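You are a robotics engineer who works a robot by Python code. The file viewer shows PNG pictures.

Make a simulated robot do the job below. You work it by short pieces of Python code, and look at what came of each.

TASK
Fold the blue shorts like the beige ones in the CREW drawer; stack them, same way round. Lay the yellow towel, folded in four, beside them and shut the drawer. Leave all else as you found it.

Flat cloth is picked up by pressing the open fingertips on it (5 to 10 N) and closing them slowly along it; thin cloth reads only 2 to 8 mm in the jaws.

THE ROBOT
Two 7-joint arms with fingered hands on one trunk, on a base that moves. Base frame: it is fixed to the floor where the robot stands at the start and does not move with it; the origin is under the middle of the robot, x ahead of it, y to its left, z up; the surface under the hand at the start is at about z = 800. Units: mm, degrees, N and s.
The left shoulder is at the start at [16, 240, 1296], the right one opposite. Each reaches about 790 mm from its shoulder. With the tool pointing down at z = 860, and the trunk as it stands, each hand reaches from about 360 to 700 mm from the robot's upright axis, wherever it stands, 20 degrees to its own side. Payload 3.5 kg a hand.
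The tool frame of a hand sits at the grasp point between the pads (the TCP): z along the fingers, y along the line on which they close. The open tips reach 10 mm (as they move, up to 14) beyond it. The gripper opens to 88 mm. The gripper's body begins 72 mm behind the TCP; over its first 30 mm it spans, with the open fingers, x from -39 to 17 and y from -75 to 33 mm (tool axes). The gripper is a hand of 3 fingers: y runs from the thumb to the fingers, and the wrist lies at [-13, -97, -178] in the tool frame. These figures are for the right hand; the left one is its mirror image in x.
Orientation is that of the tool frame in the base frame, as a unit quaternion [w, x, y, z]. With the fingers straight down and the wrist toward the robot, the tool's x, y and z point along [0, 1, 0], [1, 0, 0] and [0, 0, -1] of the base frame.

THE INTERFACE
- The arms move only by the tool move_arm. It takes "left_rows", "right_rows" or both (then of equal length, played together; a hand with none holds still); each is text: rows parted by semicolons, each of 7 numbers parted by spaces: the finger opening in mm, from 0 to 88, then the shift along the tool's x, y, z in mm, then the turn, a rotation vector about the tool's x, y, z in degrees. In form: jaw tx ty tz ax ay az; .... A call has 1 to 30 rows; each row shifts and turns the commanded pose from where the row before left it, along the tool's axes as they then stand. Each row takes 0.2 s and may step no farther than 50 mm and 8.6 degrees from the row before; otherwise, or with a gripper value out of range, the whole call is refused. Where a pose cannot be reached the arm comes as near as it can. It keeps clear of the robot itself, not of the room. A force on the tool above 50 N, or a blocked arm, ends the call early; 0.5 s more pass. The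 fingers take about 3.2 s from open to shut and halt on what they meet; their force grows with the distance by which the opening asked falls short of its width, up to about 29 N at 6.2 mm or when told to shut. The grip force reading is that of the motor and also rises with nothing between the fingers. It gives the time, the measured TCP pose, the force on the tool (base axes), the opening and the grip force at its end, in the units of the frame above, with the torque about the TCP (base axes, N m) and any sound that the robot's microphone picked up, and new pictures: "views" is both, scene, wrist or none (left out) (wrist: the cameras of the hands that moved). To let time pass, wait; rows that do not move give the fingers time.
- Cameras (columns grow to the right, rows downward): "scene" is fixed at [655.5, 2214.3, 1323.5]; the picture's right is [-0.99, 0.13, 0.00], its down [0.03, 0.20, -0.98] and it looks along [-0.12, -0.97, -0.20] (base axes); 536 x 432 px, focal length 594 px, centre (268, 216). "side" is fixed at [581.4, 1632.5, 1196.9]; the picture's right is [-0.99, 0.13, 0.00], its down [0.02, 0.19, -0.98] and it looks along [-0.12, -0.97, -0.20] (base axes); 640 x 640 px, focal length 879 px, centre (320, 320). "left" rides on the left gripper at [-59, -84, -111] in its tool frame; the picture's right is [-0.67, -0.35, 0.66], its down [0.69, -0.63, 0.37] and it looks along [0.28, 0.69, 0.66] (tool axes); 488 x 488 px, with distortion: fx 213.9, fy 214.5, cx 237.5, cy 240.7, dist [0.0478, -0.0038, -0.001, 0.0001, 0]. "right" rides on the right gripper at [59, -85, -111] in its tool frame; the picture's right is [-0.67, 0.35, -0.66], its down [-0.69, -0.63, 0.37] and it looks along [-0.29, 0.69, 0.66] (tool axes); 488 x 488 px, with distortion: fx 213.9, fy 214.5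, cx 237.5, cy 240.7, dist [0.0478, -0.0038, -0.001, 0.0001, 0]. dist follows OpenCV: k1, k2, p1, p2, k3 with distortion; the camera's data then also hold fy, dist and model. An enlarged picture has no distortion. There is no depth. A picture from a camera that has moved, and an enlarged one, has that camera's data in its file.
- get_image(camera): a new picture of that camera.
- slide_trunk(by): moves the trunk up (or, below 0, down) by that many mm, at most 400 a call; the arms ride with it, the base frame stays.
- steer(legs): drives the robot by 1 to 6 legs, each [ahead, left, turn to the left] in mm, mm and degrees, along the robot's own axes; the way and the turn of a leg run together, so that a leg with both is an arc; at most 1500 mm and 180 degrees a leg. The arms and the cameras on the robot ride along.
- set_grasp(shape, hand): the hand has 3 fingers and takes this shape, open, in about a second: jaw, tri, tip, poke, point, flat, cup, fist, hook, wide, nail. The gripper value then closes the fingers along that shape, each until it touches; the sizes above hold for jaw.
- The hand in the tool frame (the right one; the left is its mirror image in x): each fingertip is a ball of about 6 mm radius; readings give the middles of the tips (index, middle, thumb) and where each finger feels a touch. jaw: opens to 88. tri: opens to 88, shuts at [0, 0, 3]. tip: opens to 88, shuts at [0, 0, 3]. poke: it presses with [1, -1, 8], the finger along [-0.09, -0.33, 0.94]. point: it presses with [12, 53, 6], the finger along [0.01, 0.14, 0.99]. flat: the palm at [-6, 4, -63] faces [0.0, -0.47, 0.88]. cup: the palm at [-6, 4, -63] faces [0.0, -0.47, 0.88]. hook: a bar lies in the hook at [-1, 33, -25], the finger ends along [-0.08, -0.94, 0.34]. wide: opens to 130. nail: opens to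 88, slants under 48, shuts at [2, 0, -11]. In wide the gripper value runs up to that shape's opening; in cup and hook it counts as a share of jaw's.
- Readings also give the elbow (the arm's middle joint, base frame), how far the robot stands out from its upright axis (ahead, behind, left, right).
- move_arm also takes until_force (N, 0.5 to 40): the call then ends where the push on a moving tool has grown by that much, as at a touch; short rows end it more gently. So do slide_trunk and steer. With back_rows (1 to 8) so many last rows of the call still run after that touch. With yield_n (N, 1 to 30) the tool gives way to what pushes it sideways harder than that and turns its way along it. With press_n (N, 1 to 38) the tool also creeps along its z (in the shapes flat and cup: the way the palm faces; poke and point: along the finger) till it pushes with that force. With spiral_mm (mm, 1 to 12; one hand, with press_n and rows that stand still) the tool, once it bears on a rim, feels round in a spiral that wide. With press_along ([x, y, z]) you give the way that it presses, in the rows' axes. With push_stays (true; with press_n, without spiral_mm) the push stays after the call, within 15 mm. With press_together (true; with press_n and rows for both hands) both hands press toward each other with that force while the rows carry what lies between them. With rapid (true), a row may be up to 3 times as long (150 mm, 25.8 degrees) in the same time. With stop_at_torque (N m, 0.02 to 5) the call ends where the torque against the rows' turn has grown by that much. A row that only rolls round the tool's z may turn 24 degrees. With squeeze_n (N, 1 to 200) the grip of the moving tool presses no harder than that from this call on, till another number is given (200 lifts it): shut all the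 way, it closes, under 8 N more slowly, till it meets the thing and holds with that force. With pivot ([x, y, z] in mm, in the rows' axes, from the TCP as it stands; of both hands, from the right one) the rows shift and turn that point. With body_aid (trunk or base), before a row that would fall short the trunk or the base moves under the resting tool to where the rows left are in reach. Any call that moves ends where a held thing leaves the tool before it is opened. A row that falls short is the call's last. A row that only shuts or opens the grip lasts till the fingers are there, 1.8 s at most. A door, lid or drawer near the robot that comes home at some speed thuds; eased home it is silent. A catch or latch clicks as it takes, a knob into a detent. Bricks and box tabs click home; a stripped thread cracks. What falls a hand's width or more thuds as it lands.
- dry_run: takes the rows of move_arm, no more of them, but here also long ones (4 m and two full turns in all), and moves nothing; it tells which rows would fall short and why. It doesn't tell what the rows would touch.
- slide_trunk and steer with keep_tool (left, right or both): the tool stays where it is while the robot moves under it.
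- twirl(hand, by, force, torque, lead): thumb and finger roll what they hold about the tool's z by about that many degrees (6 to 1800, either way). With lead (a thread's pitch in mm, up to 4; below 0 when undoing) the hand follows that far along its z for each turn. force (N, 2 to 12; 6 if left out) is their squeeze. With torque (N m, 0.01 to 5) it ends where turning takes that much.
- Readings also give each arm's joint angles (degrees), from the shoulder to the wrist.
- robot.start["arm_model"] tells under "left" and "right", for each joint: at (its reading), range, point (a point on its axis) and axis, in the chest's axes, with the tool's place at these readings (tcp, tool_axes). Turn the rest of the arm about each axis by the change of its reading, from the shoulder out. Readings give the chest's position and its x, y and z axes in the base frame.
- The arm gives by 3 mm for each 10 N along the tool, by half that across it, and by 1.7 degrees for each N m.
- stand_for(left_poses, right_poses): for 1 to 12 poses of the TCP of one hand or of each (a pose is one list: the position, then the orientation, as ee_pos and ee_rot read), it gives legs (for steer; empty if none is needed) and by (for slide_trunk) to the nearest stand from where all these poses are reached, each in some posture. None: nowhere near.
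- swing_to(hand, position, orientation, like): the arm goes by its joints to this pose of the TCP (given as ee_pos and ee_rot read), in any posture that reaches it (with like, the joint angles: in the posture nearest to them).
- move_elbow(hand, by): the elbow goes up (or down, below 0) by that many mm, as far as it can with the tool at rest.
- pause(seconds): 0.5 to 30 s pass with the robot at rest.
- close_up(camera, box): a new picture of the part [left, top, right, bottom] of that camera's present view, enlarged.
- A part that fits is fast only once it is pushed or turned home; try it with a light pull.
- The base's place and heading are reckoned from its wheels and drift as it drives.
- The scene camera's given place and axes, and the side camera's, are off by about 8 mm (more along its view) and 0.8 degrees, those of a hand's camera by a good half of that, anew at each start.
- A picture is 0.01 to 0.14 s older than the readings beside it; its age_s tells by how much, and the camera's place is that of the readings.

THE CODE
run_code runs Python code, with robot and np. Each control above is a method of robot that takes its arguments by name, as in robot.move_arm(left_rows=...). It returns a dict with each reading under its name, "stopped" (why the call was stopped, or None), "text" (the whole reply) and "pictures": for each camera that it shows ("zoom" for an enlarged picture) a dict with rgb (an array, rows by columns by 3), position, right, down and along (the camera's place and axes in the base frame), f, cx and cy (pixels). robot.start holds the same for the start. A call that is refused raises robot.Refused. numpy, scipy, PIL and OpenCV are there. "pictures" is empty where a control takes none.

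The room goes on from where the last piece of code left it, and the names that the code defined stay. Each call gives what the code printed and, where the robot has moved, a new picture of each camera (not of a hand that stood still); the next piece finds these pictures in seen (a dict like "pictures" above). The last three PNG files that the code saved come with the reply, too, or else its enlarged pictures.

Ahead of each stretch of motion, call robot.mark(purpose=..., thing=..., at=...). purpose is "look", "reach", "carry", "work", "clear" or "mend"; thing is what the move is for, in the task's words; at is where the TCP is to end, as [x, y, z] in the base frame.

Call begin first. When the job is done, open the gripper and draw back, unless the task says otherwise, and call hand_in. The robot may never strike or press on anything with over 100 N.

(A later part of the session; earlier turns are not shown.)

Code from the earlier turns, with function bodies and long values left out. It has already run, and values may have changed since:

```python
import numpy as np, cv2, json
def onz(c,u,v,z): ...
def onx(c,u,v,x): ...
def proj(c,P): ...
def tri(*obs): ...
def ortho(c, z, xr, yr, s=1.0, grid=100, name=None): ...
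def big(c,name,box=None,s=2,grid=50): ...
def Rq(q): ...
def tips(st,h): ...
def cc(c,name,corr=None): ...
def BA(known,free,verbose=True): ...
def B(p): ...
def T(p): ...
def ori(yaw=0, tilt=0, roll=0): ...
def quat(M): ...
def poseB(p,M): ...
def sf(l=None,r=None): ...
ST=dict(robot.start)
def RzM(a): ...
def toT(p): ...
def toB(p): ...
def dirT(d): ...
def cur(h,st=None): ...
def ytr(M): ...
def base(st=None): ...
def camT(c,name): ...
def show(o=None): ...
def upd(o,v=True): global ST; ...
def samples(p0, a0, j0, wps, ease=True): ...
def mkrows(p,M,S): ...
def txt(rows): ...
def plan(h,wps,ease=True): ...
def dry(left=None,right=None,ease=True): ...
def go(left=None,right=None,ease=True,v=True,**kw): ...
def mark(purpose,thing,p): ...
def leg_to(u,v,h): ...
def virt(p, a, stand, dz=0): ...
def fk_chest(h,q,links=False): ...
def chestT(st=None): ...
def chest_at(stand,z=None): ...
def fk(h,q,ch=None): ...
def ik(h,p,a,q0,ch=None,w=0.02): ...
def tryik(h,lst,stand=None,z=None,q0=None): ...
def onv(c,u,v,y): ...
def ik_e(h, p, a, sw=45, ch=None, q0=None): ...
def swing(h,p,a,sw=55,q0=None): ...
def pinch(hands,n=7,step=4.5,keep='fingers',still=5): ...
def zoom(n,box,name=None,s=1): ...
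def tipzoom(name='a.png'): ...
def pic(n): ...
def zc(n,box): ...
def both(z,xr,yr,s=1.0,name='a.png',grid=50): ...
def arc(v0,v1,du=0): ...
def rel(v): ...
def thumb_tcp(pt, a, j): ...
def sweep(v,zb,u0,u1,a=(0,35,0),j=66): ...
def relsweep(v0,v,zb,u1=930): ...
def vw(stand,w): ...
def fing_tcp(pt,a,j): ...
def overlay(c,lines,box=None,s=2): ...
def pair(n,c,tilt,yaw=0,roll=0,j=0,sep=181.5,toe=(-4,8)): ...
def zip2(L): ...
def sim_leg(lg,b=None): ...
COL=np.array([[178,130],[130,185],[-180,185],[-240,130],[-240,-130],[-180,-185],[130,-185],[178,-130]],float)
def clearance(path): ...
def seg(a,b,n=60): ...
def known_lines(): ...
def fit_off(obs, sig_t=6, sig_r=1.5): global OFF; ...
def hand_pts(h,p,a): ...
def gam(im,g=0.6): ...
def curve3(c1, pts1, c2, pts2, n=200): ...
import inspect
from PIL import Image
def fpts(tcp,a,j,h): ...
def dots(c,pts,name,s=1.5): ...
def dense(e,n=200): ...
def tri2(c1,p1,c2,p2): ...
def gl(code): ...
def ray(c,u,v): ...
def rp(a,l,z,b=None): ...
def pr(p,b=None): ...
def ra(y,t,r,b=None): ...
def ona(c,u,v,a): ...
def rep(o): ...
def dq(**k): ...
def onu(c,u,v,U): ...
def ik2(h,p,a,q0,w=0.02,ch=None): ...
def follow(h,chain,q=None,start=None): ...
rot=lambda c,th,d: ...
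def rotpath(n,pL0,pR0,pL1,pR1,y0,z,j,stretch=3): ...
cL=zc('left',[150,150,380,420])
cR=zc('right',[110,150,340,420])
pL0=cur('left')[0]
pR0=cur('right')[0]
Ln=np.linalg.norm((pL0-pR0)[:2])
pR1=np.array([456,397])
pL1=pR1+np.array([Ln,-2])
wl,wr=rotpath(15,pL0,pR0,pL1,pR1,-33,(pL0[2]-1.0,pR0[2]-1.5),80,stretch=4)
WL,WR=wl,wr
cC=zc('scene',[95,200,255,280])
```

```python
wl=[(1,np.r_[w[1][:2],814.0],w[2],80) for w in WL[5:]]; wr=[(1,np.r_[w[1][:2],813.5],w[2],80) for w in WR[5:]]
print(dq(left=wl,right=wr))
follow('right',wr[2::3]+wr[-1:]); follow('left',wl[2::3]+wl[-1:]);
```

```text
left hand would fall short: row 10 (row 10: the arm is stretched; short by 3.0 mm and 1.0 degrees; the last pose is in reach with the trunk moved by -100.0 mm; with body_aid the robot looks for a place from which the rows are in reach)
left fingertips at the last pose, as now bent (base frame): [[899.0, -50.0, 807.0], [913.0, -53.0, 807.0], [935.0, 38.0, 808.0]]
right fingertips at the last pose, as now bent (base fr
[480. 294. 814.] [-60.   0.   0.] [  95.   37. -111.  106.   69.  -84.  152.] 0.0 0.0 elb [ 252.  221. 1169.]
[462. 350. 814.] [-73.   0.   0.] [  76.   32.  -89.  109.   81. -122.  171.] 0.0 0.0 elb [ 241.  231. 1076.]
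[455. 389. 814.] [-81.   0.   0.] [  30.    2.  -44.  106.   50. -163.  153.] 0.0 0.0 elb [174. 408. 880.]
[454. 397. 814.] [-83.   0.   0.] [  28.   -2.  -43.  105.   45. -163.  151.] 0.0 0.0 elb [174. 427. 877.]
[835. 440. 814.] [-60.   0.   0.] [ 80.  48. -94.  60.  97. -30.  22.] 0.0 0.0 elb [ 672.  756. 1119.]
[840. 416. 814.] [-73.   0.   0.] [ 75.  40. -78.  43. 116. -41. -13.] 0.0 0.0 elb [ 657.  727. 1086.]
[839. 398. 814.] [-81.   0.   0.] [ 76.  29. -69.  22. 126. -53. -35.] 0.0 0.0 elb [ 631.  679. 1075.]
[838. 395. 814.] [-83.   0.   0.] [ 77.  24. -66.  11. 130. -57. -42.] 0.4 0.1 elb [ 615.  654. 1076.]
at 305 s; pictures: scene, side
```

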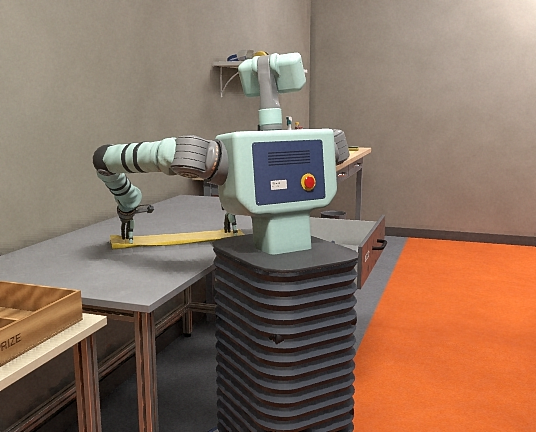

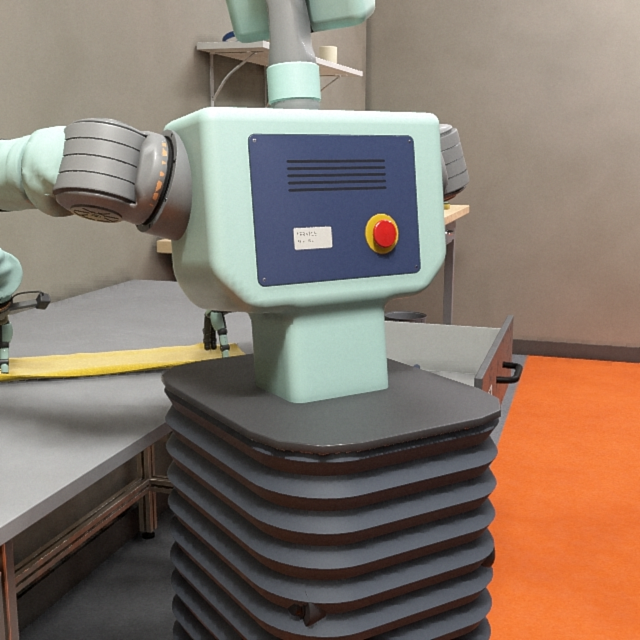

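```python
pL0=cur('left')[0]; pR0=cur('right')[0]; Ln=np.linalg.norm((pL0-pR0)[:2]); th0=np.degrees(np.arctan2(*(pL0-pR0)[[1,0]])); print(Ln,th0)
for th,vv in ((5,372),(7,360),(9,350)):
    pR1=np.array([456,vv]); pL1=pR1+Ln*np.array([np.cos(np.radians(th)),np.sin(np.radians(th))])
    wl,wr=rotpath(10,pL0,pR0,pL1,pR1,-47,(814,813.5),80,stretch=0)
    print(th,vv,np.round(pL1),wl[-1][2],dq(left=wl,right=wr)[:120])
    follow('right',wr[4::5]); follow('left',wl[4::5]);
    for sw in (20,40,60):
        r=ik_e('right',wr[-1][1],wr[-1][2],sw); print('   sw',sw,np.round(r[0]),np.round(r[1],1))
```

```text
383.1484829671127 35.53162848519127
5 372 [838. 405.] (np.float64(-77.53162848519128), 0, 0) OK
[476. 303. 814.] [-62.   0.   0.] [  95.   36. -111.  107.   71.  -87.  156.] 0.0 0.0 elb [ 258.  225. 1169.]
[456. 372. 814.] [-78.   0.   0.] [  43.   17.  -56.  108.   76. -163.  171.] 0.5 0.2 elb [185. 316. 925.]
[835. 436. 814.] [-62.   0.   0.] [ 79.  47. -92.  58. 101. -32.  16.] 0.0 0.0 elb [ 671.  753. 1113.]
[838. 405. 814.] [-78.   0.   0.] [ 74.  35. -73.  35. 121. -47. -24.] 0.0 0.0 elb [ 646.  707. 1078.]
   sw 20 [  30.    4.  -42.  107.   44. -153.  141.] 0.0
   sw 40 [  37.   12.  -49.  107.   64. -162.  160.] 0.1
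   sw 60 [  43.   17.  -56.  108.   75. -162.  170.] 0.9
7 360 [836. 407.] (np.float64(-75.53162848519126), 0, 0) OK
[476. 297. 814.] [-61.   0.   0.] [  95.   37. -111.  106.   70.  -85.  154.] 0.0 0.0 elb [ 254.  222. 1169.]
[456. 360. 814.] [-76.   0.   0.] [  53.   25.  -65.  109.   79. -151.  171.] 0.0 0.0 elb [196. 272. 967.]
[833. 436. 814.] [-61.   0.   0.] [ 79.  47. -93.  59.  99. -31.  20.] 0.0 0.0 elb [ 671.  753. 1117.]
[836. 407. 814.] [-76.   0.   0.] [ 75.  37. -76.  38. 119. -44. -19.] 0.0 0.0 elb [ 650.  714. 1081.]
   sw 20 [  29.    6.  -40.  108.   40. -148.  133.] 0.0
   sw 40 [  40.   17.  -52.  108.   66. -156.  158.] 0.0
   sw 60 [  51.   24.  -63.  109.   78. -152.  170.] 0.0
9 350 [834. 410.] (np.float64(-73.53162848519126), 0, 0) OK
[477. 293. 814.] [-60.   0.   0.] [  95.   38. -111.  106.   68.  -84.  152.] 0.0 0.0 elb [ 250.  220. 1169.]
[456. 350. 814.] [-74.   0.   0.] [  68.   32.  -81.  110.   80. -131.  171.] 0.0 0.0 elb [ 221.  234. 1039.]
[832. 438. 814.] [-60.   0.   0.] [ 80.  48. -95.  60.  96. -30.  23.] 0.0 0.0 elb [ 672.  754. 1120.]
[834. 410. 814.] [-74.   0.   0.] [ 75.  39. -79.  43. 116. -41. -13.] 0.0 0.0 elb [ 655.  723. 1086.]
   sw 20 [  29.    6.  -39.  108.   37. -143.  127.] 0.0
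   sw 40 [  40.   18.  -50.  109.   61. -150.  150.] 0.0
   sw 60 [  53.   27.  -64.  109.   74. -145.  164.] 0.0
at 305 s; pictures: scene, side
```

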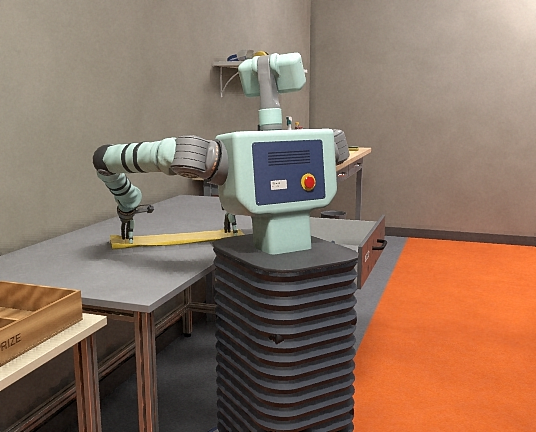

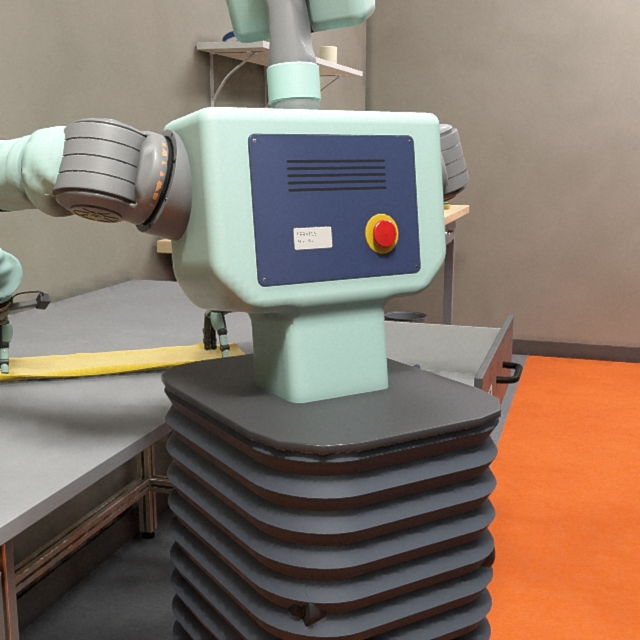

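```python
th,vv=7,360
pR1=np.array([457,vv]); pL1=pR1+Ln*np.array([np.cos(np.radians(th)),np.sin(np.radians(th))])
wl,wr=rotpath(12,pL0,pR0,pL1,pR1,-47,(814,813.5),80,stretch=0)
o=go(left=wl,right=wr,ease=None,press_n=7)
for n in ('left','right'):
    c=pic(n); Image.fromarray(c['rgb']).resize((976,976),Image.LANCZOS).save(f'/tmp/{n}.png')
cC=zc('scene',[95,200,255,280]); dots(cC,[],'/tmp/a.png',2)
```

```text
t 307.4 stopped None base [168.8 690.5 -40.7] chest [ 180.  683. 1157.] pitch 7.5 trunk [-233.0, 221.0]
  left [838.5 407.3 814.9] [-75.6   0.   -0.3] w 71.9 gf 0.0 F [1.4 1.6 8.3] elb [ 647.  712. 1083.] q [75, 37, -76, 37, 121, -45, -20]
  right [458.1 360.4 814.7] [-75.5  -0.2  -0.3] w 71.9 gf 0.0 F [ 0.4 -0.5  6.4] elb [ 213.  252. 1004.] q [61, 28, -73, 108, 83, -144, 175]
  > left joints allow a turn about the tool's z of: [10.0, -10.0]
  > right joints allow a turn about the tool's z of: [0.0, -100.0]
at 309 s; pictures: scene, right, left, side, left.png, right.png, a.png
```

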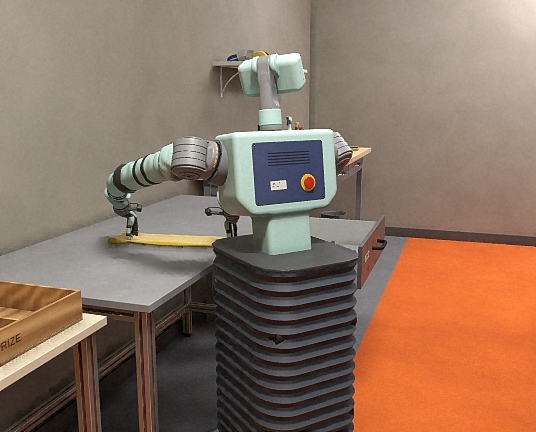

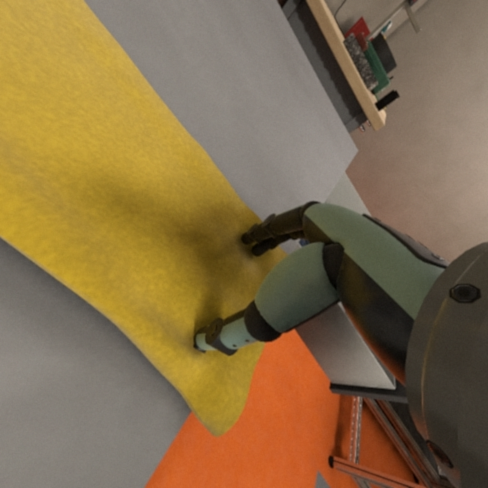

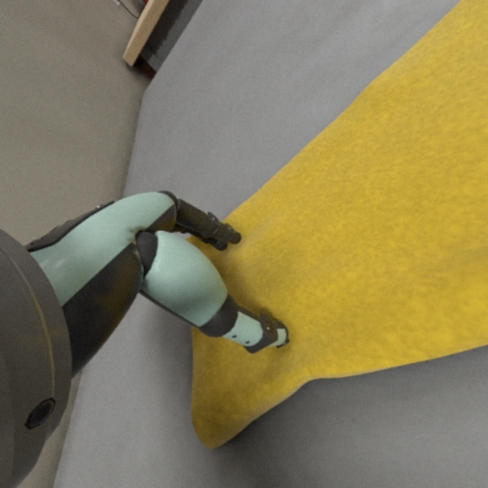

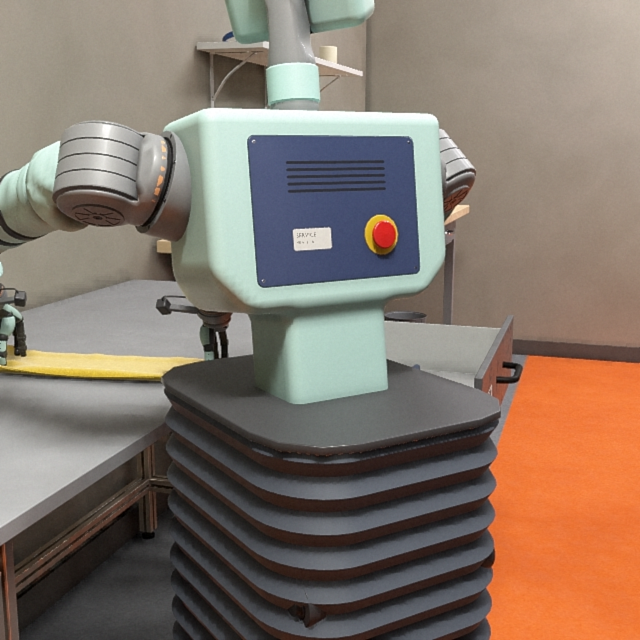

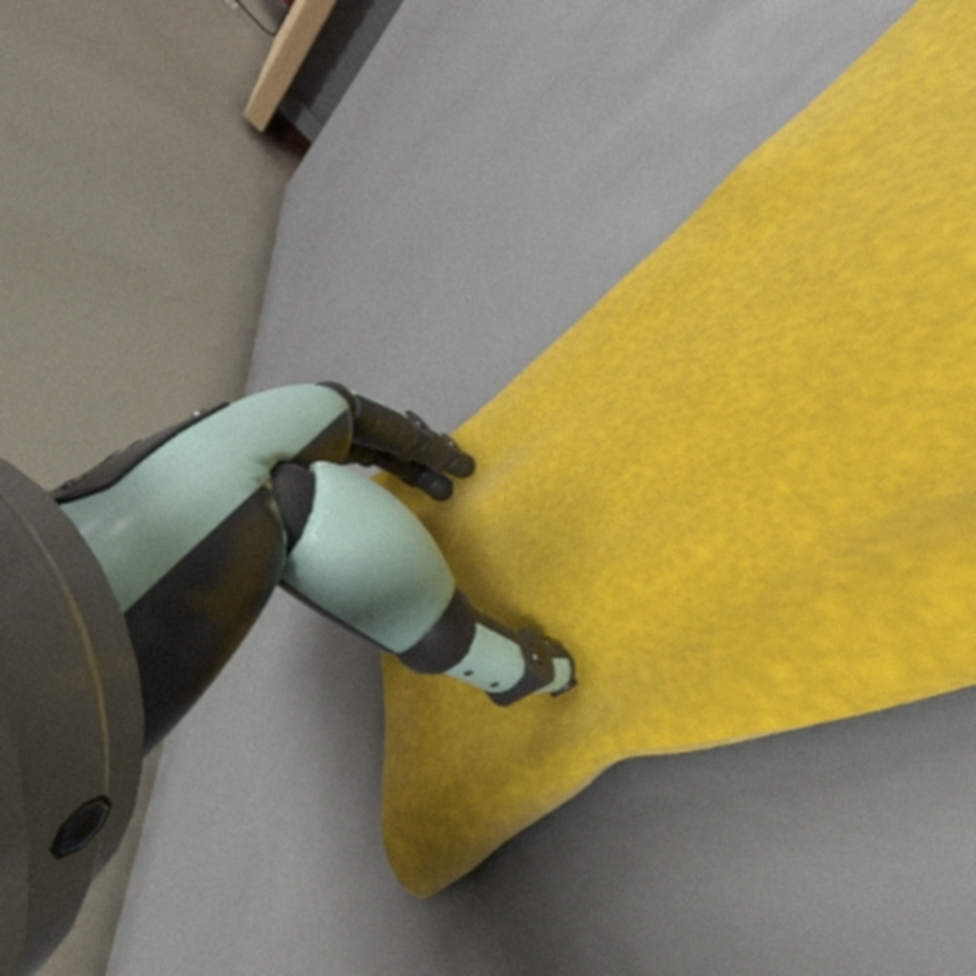

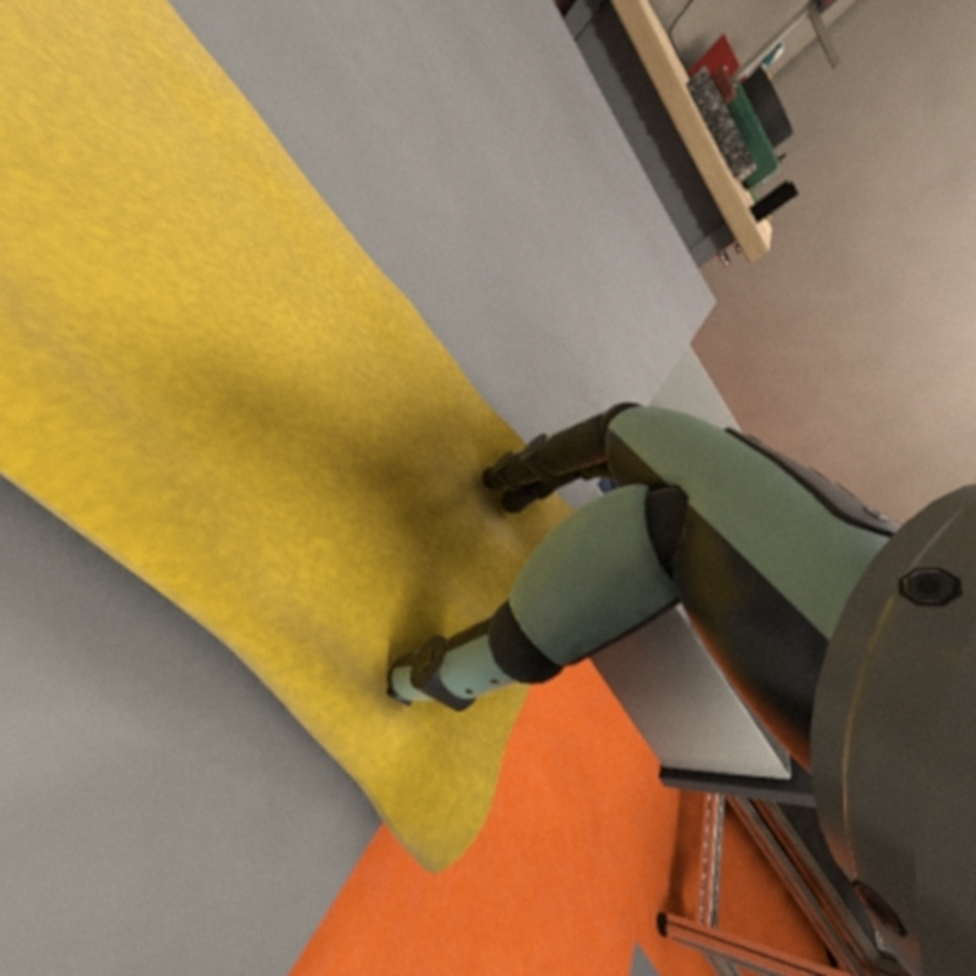

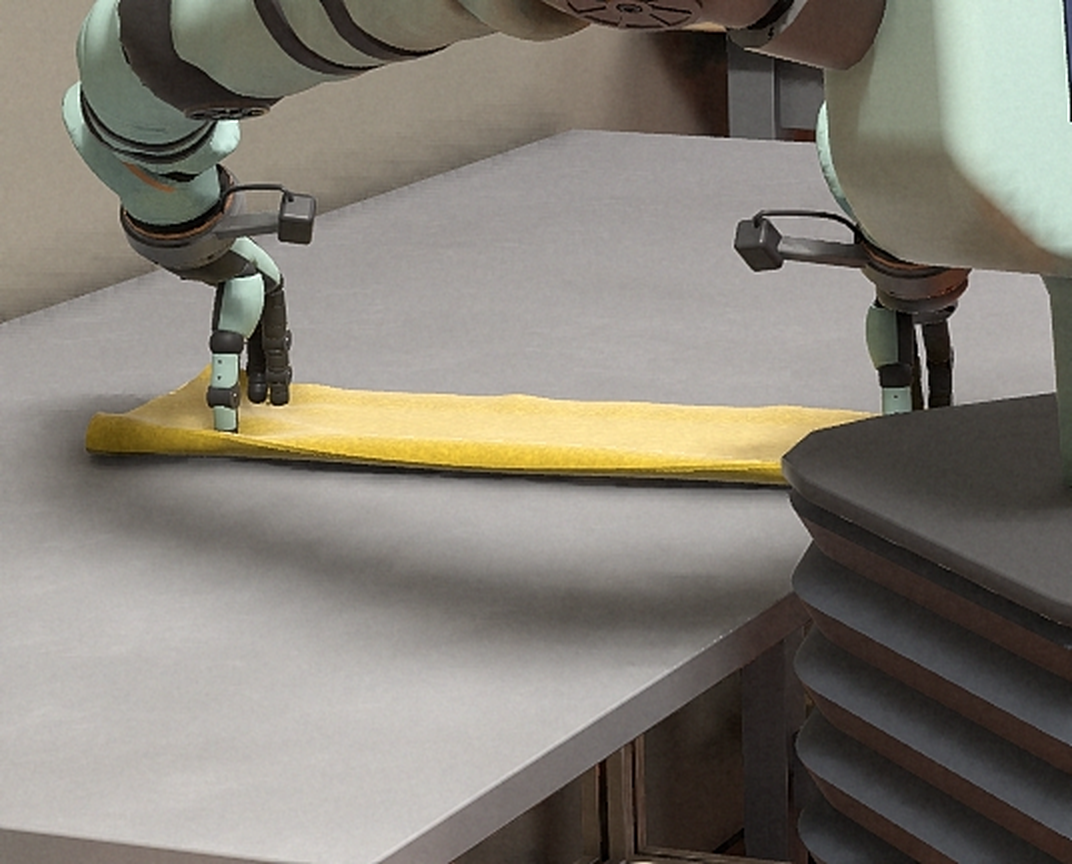

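```python
cL=pic('left'); cR=pic('right')
for nm,c,pts in (('L',cL,[(372,475,815),(425,898,812),(600,300,809),(915,0,809),(700,750,812),(976,685,812),(383,700,812)]),('R',cR,[(572,508,810),(435,872,810),(510,730,808),(0,475,812),(225,645,812),(400,290,809),(170,0,809),(380,825,800),(290,976,800),(665,372,800)])):
    for u,v,z in pts: print(nm,(u,v),np.round(onz(c,u/2,v/2,z)))
pl=cur('left')[0]; pq=cur('right')[0]
wl=[(2,pl+np.array([-4,4,30]),(-74,2,0),76),(13,rp(450,75,905),ra(5,38,-22),44)]
wr=[(2,pq+np.array([0,-3,30]),(-72,2,0),76),(13,rp(450,-85,905),ra(5,38,22),44)]
print(dq(left=wl,right=wr)); o=dry(left=wl,right=wr)
follow('right',wr); follow('left',wl)
for lgs in ([leg_to(-35,365,0)],):
    print(lgs,clearance(sim_leg(lgs[0])))
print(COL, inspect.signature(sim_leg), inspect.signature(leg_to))
```

```text
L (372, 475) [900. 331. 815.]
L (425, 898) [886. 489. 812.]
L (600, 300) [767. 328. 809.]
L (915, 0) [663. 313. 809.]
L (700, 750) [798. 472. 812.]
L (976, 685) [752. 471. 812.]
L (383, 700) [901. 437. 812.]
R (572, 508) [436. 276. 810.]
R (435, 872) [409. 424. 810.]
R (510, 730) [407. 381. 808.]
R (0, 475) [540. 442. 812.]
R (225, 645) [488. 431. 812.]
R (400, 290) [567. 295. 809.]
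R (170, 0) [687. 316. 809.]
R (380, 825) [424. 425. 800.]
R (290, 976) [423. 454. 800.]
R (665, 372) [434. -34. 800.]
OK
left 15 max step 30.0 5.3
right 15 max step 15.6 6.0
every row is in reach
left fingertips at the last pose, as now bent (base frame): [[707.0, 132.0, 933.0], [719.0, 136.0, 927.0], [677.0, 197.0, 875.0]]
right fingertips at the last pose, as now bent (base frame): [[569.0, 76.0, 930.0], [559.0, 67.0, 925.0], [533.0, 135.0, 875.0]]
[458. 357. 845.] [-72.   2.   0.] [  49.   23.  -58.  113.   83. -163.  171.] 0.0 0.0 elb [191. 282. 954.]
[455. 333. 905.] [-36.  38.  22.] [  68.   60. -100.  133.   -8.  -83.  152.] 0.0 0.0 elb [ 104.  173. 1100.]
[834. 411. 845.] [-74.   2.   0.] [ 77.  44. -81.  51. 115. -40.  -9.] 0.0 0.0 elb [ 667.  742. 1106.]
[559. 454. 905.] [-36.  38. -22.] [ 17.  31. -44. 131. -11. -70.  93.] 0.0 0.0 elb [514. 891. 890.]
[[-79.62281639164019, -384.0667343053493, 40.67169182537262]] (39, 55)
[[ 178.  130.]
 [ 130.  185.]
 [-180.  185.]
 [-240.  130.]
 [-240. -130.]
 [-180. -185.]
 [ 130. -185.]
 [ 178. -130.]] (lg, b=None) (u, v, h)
at 312 s; pictures: scene, side
```

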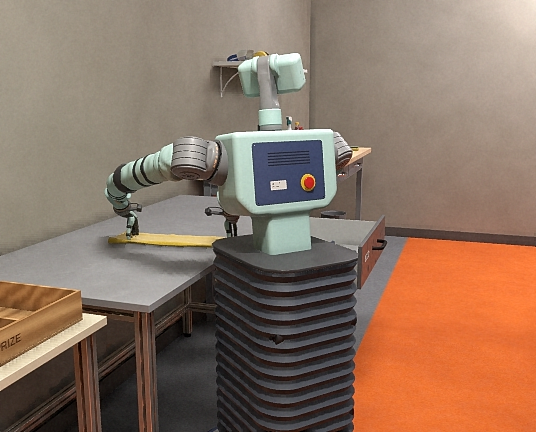

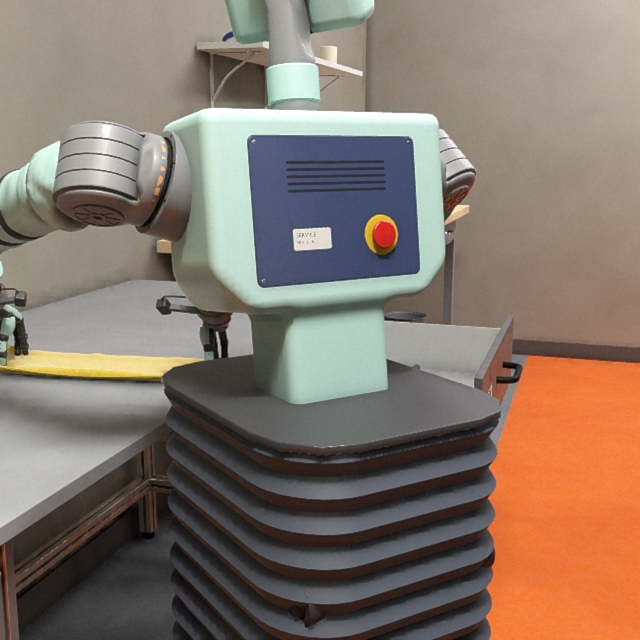

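```python
mark('reach','yellow towel: near end of the strip',(380,354,810))
o=go(left=wl,right=wr)
lg=leg_to(-35,365,0); print(clearance(sim_leg(lg)))
if o['stopped'] is None:
    o=robot.steer(legs=[lg]); upd(o)
for n in ('left','right'):
    c=pic(n); Image.fromarray(overlay(c,known_lines())).save(f'/tmp/{n}.png')
cC=zc('side',[0,290,300,450]); dots(cC,[],'/tmp/a.png',1.6)
```

```text
t 315.8 stopped None base [168.8 690.5 -40.7] chest [ 180.  682. 1157.] pitch 7.6 trunk [-233.0, 221.0]
  left [557.8 453.4 902.8] [-36.1  37.7 -21.6] w 43.9 gf 0.0 F [1.3 0.2 1.7] elb [590. 876. 948.] q [32, 44, -60, 132, -7, -83, 116]
  right [453.  331.7 902. ] [-35.9  37.6  21.9] w 44.2 gf 0.0 F [ 0.9  0.2 -2.4] elb [  91.  174. 1087.] q [65, 60, -96, 133, -8, -82, 148]
  > left joints allow a turn about the tool's z of: [230.0, -70.0]
  > right joints allow a turn about the tool's z of: [100.0, -160.0]
(39, 55)
t 318.4 stopped None base [-3.310e+01  3.648e+02  2.000e-01] chest [ -21.  369. 1157.] pitch 7.6 trunk [-233.0, 221.0]
  left [414.6 444.9 902.4] [  4.8  37.7 -21.6] w 43.9 gf 0.0 F [0.6 0.1 2.1] elb [160. 783. 949.] q [32, 44, -60, 132, -7, -83, 116]
  right [414.9 283.4 901.9] [ 5.2 37.7 21.8] w 43.6 gf 0.0 F [-0.1  0.9 -1.7] elb [ 246.  -75. 1087.] q [65, 60, -96, 133, -8, -82, 148]
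at 318 s; pictures: scene, right, left, side, left.png, right.png, a.png
```

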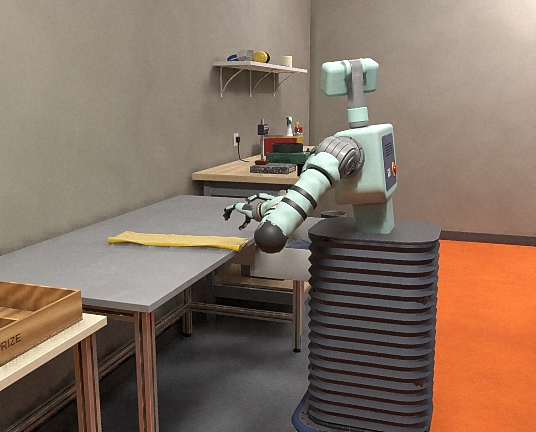

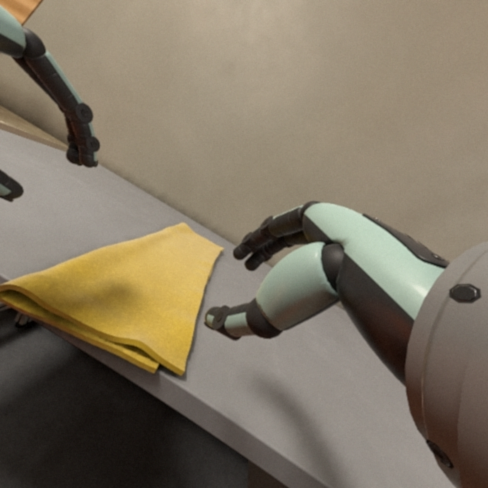

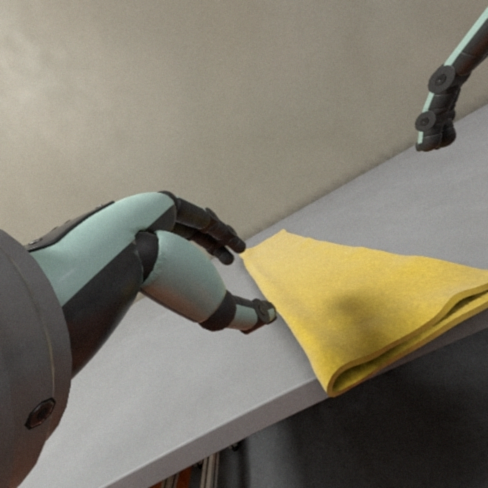

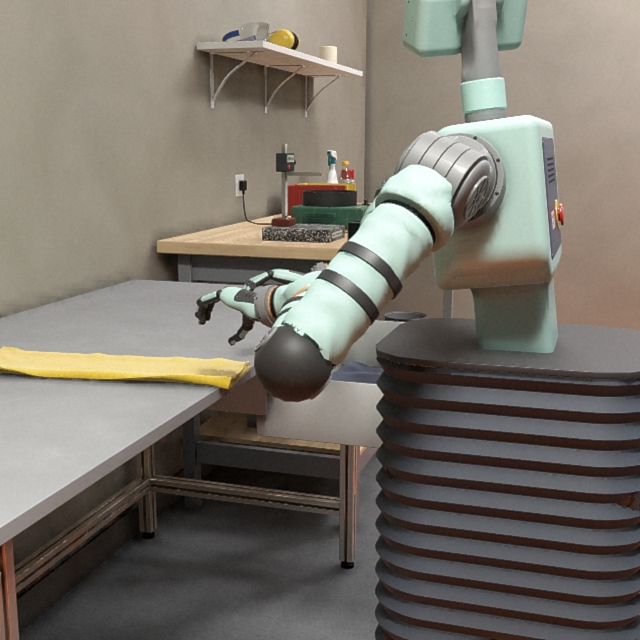

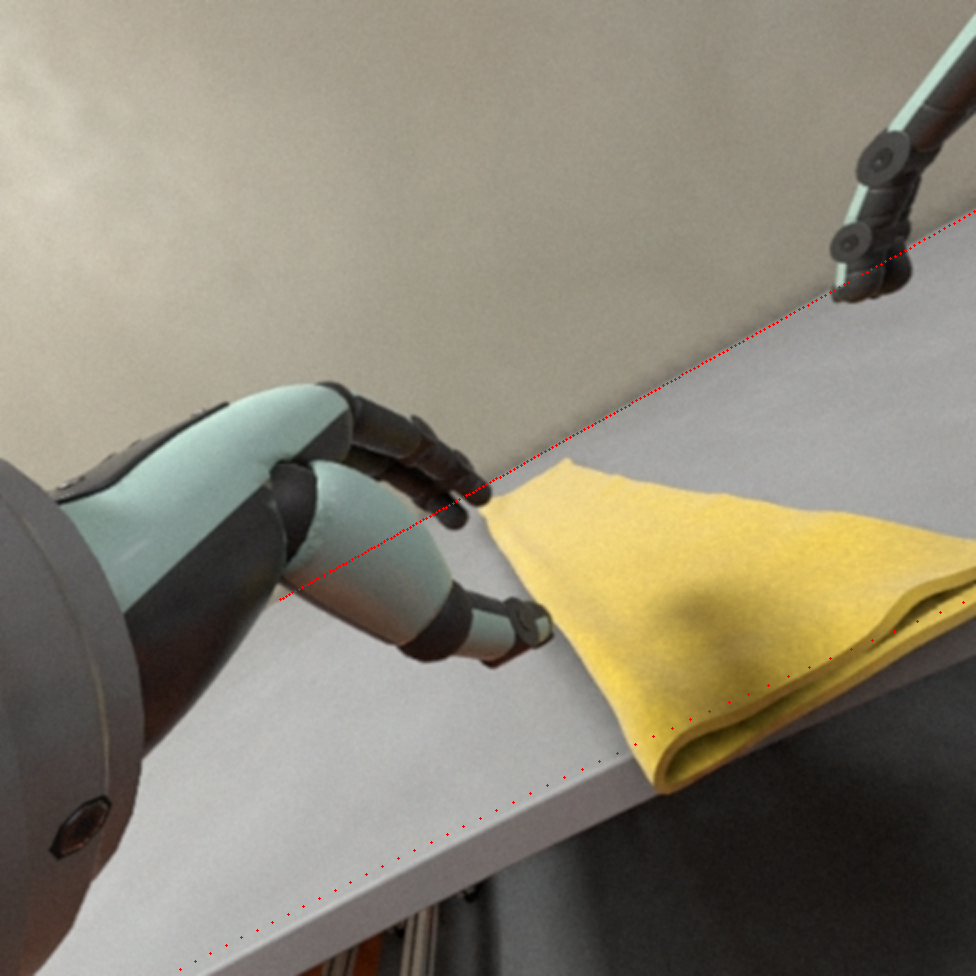

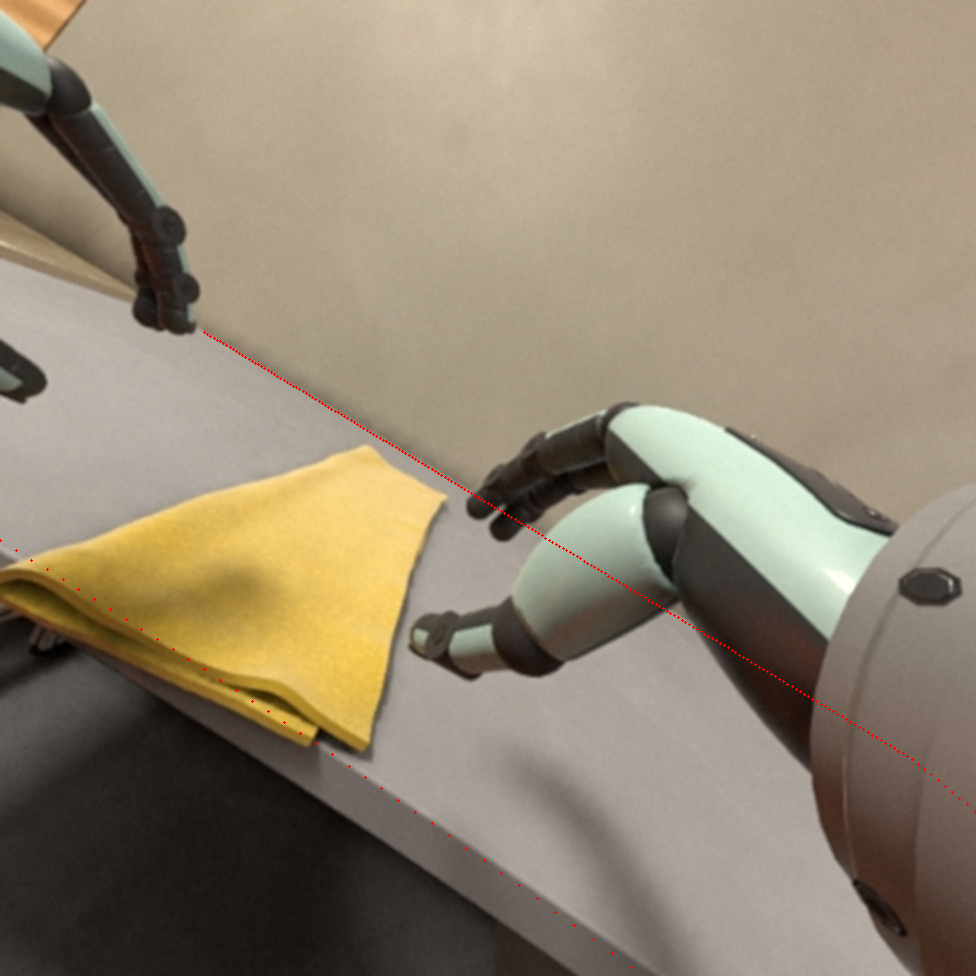

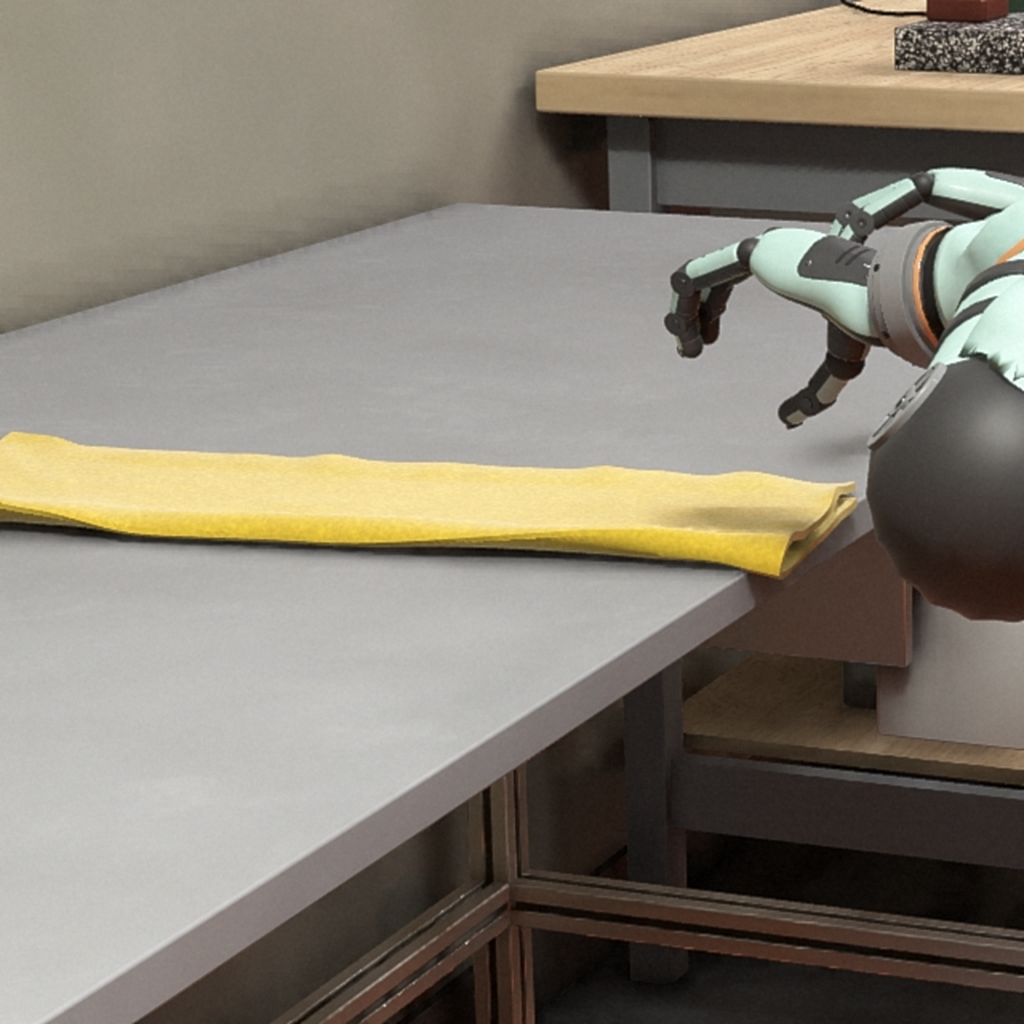

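```python
cL=pic('left'); cR=pic('right')
print('edge L',[np.round(onz(cL,u/2,v/2,800),1) for u,v in ((205,975),(400,868),(620,755))])
print('edge R',[np.round(onz(cR,u/2,v/2,800),1) for u,v in ((330,757),(480,857),(660,975))])
print('bump',tri2(cL,(915/2,597/2),cR,(268/2,686/2)))
print('fold corner', onz(cL,662/2,790/2,800),onz(cL,672/2,735/2,820), tri2(cL,(678/2,738/2),cR,(8/2,576/2)))
print('low corner',onz(cR,310/2,740/2,803),'top corner',onz(cR,365/2,745/2,806))
print('low edge R',[np.round(onz(cR,u/2,v/2,802),1) for u,v in ((50,622),(150,668),(250,713))])
print('low edge L',[np.round(onz(cL,u/2,v/2,802),1) for u,v in ((750,748),(850,690),(950,630))])
print('top edge R',[np.round(onz(cR,u/2,v/2,808),1) for u,v in ((150,648),(220,678))])
print('far',tri2(cL,(568/2,460/2),cR,(446/2,496/2)), onz(cR,370/2,447/2,825))
cLz=zc('left',[310,260,488,420]); dots(cLz,[],'/tmp/b.png',1.8)
cRz=zc('right',[0,250,200,400]); dots(cRz,[],'/tmp/c.png',1.8)
```

```text
edge L [array([419.6, 641.1, 800. ]), array([423. , 546.4, 800. ]), array([426.1, 443.3, 800. ])]
edge R [array([426.4, 291.3, 800. ]), array([428.1, 220.5, 800. ]), array([432.7, 141. , 800. ])]
bump (array([419.70176466, 326.07527962, 816.64313839]), np.float64(0.12794246090425448))
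fold corner [406.64789082 433.90417839 800.        ] [404.36695973 421.33611933 820.        ] (array([400.64211884, 420.06775995, 818.70994882]), np.float64(4.3552073751897495))
low corner [424.55113324 301.61508852 803.        ] top corner [434.31074362 281.45584836 806.        ]
low edge R [array([407.3, 406.4, 802. ]), array([413.3, 367.9, 802. ]), array([420.7, 327.3, 802. ])]
low edge L [array([406.1, 400.5, 802. ]), array([411.2, 361.5, 802. ]), array([417.6, 322.1, 802. ])]
top edge R [array([414.4, 372.2, 808. ]), array([420.1, 344.6, 808. ])]
far (array([884.22033101, 357.88757292, 818.07585217]), np.float64(4.400576185323889)) [880.1854518  491.89199324 825.        ]
at 318 s; pictures: b.png, c.png
```

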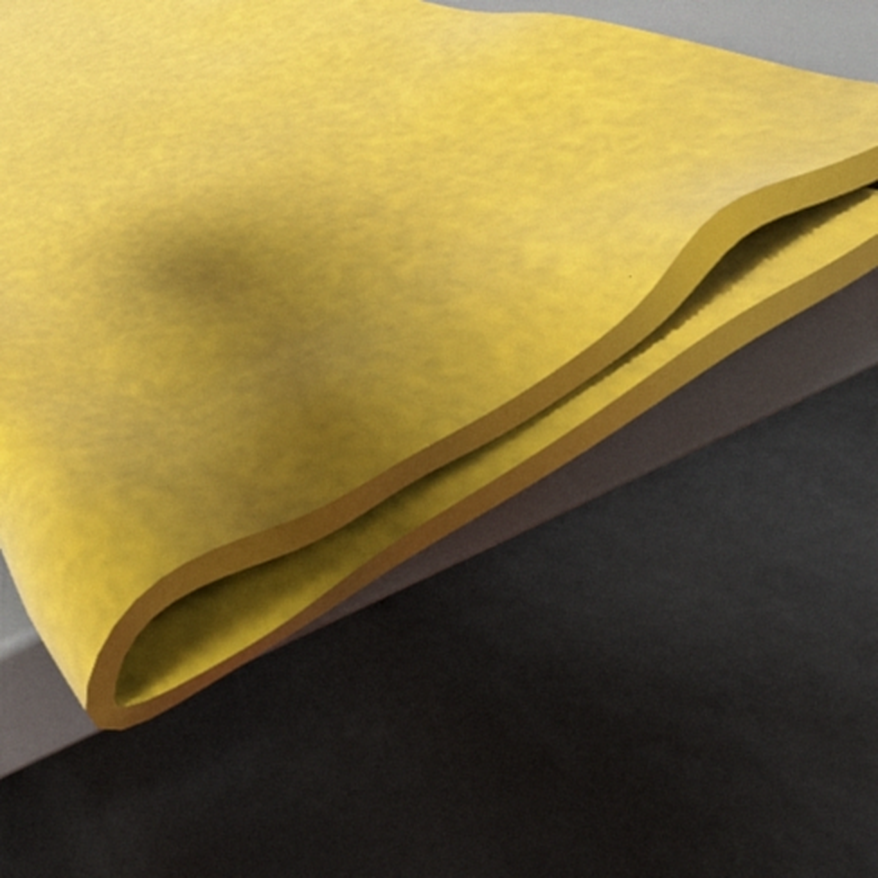

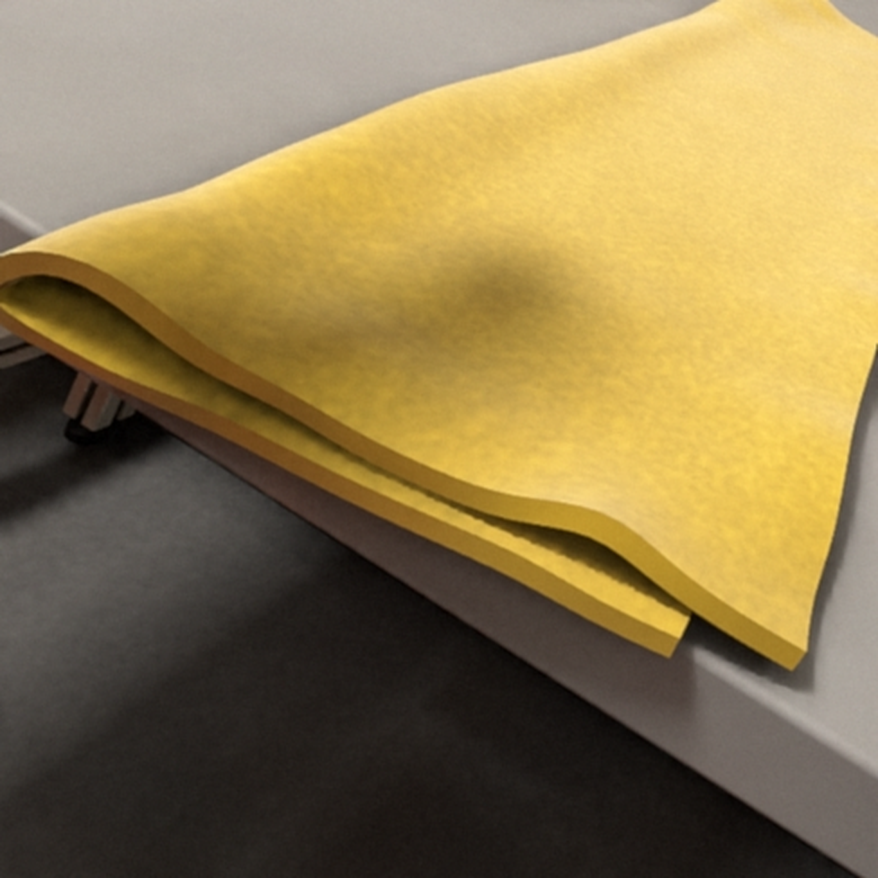

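```python
aL=(-13,52,0); aR=(25,52,0)
wl=[(5,fing_tcp((400,420,835),aL,44),aL,44),(3,fing_tcp((431,412,822),aL,42),aL,42)]
wr=[(5,fing_tcp((408,300,835),aR,52),aR,52),(3,fing_tcp((449,318,818),aR,50),aR,50)]
print(dq(left=wl,right=wr)); o=dry(left=wl,right=wr)
cl=[(2,fing_tcp((425,412,814),aL,4),aL,0)]; cr=[(2,fing_tcp((425,316,814),aR,4),aR,0)]
up_l=[(4,(440,418,870),(2,42,-14),0),(4,(512,427,950),(7,28,-22),0)]; up_r=[(4,(448,322,870),(12,42,14),0),(4,(524,331,950),(7,28,22),0)]
print(dq(left=wl+cl+up_l,right=wr+cr+up_r))
follow('right',wr+cr+up_r); follow('left',wl+cl+up_l);
```

```text
OK
left 8 max step 25.0 5.8
right 8 max step 24.2 5.9
every row is in reach
left fingertips at the last pose, as now bent (base frame): [[557.0, 182.0, 823.0], [566.0, 193.0, 823.0], [534.0, 208.0, 779.0]]
right fingertips at the last pose, as now bent (base frame): [[533.0, 100.0, 816.0], [533.0, 86.0, 816.0], [499.0, 95.0, 772.0]]
OK
[388. 291. 812.] [25. 52.  0.] [  54.   48. -106.  115.  -34.  -92.  149.] 0.0 0.0 elb [ 238.  -38. 1012.]
[430. 309. 796.] [25. 52.  0.] [  57.   43. -105.  105.  -33.  -87.  151.] 0.0 0.0 elb [ 254.  -12. 1007.]
[419. 313. 810.] [25. 52.  0.] [  57.   44. -104.  109.  -31.  -89.  148.] 0.0 0.0 elb [ 253.  -16. 1010.]
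[448. 322. 870.] [12. 42. 14.] [ 65.  49. -97. 120. -11. -81. 145.] 0.0 0.0 elb [ 273.  -27. 1060.]
[524. 331. 950.] [ 7. 28. 22.] [ 85.  54. -93. 114.  16. -58. 138.] 0.0 0.0 elb [ 300.  -20. 1159.]
[381. 424. 815.] [-13.  52.   0.] [ 29.  37. -78. 114. -40. -84. 123.] 0.0 0.0 elb [144. 757. 915.]
[413. 416. 803.] [-13.  52.   0.] [ 32.  34. -77. 107. -40. -80. 125.] 0.0 0.0 elb [161. 743. 916.]
[418. 414. 810.] [-13.  52.   0.] [ 33.  34. -76. 108. -38. -80. 123.] 0.0 0.0 elb [166. 742. 918.]
[440. 418. 870.] [  2.  42. -14.] [ 35.  35. -65. 119. -15. -84. 115.] 0.0 0.0 elb [178. 744. 927.]
[512. 427. 950.] [  7.  28. -22.] [ 48.  37. -49. 118.  23. -84. 108.] 0.0 0.0 elb [238. 744. 979.]
at 318 s; pictures: scene, side
```

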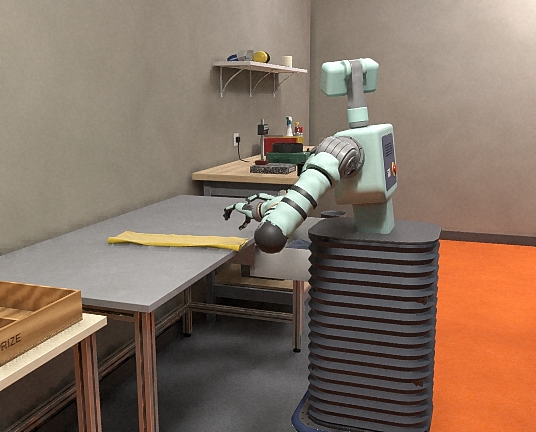

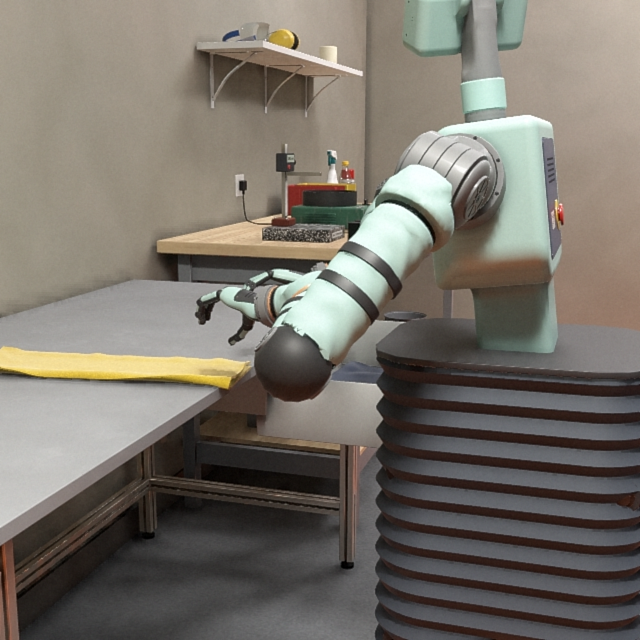

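```python
mark('reach','yellow towel: near end of the strip',wl[-1][1])
o=go(left=wl,right=wr)
for h in ('left','right'): print([np.round(toT(p),1) for p in tips(ST,h)])
cL=zc('left',[200,160,400,360]); dots(cL,[],'/tmp/b.png',1.8)
cR=zc('right',[90,160,290,360]); dots(cR,[],'/tmp/c.png',1.8)
```

```text
t 320.5 stopped None base [-3.310e+01  3.652e+02  2.000e-01] chest [ -21.  367. 1157.] pitch 7.6 trunk [-233.0, 221.0]
  left [412.6 414.7 803.9] [-12.7  52.2  -0.3] w 42.2 gf 0.0 F [-0.   2.3  3.2] elb [153. 741. 915.] q [31, 34, -76, 107, -41, -79, 124]
  right [428.6 308.2 795.9] [24.9 52.1  0.4] w 50.2 gf 0.0 F [ 0.1  1.  -2. ] elb [ 248.  -17. 1004.] q [56, 43, -103, 105, -34, -86, 150]
  > left joints allow a turn about the tool's z of: [160.0, -80.0]
  > right joints allow a turn about the tool's z of: [120.0, -140.0]
[array([429.7, 405.8, 823.1]), array([431.9, 419.5, 823.1]), array([398. , 417.7, 780.9])]
[array([445.9, 322.5, 818.4]), array([452.6, 308.4, 818.2]), array([412.7, 301. , 769.3])]
at 320 s; pictures: scene, right, left, side, b.png, c.png
```

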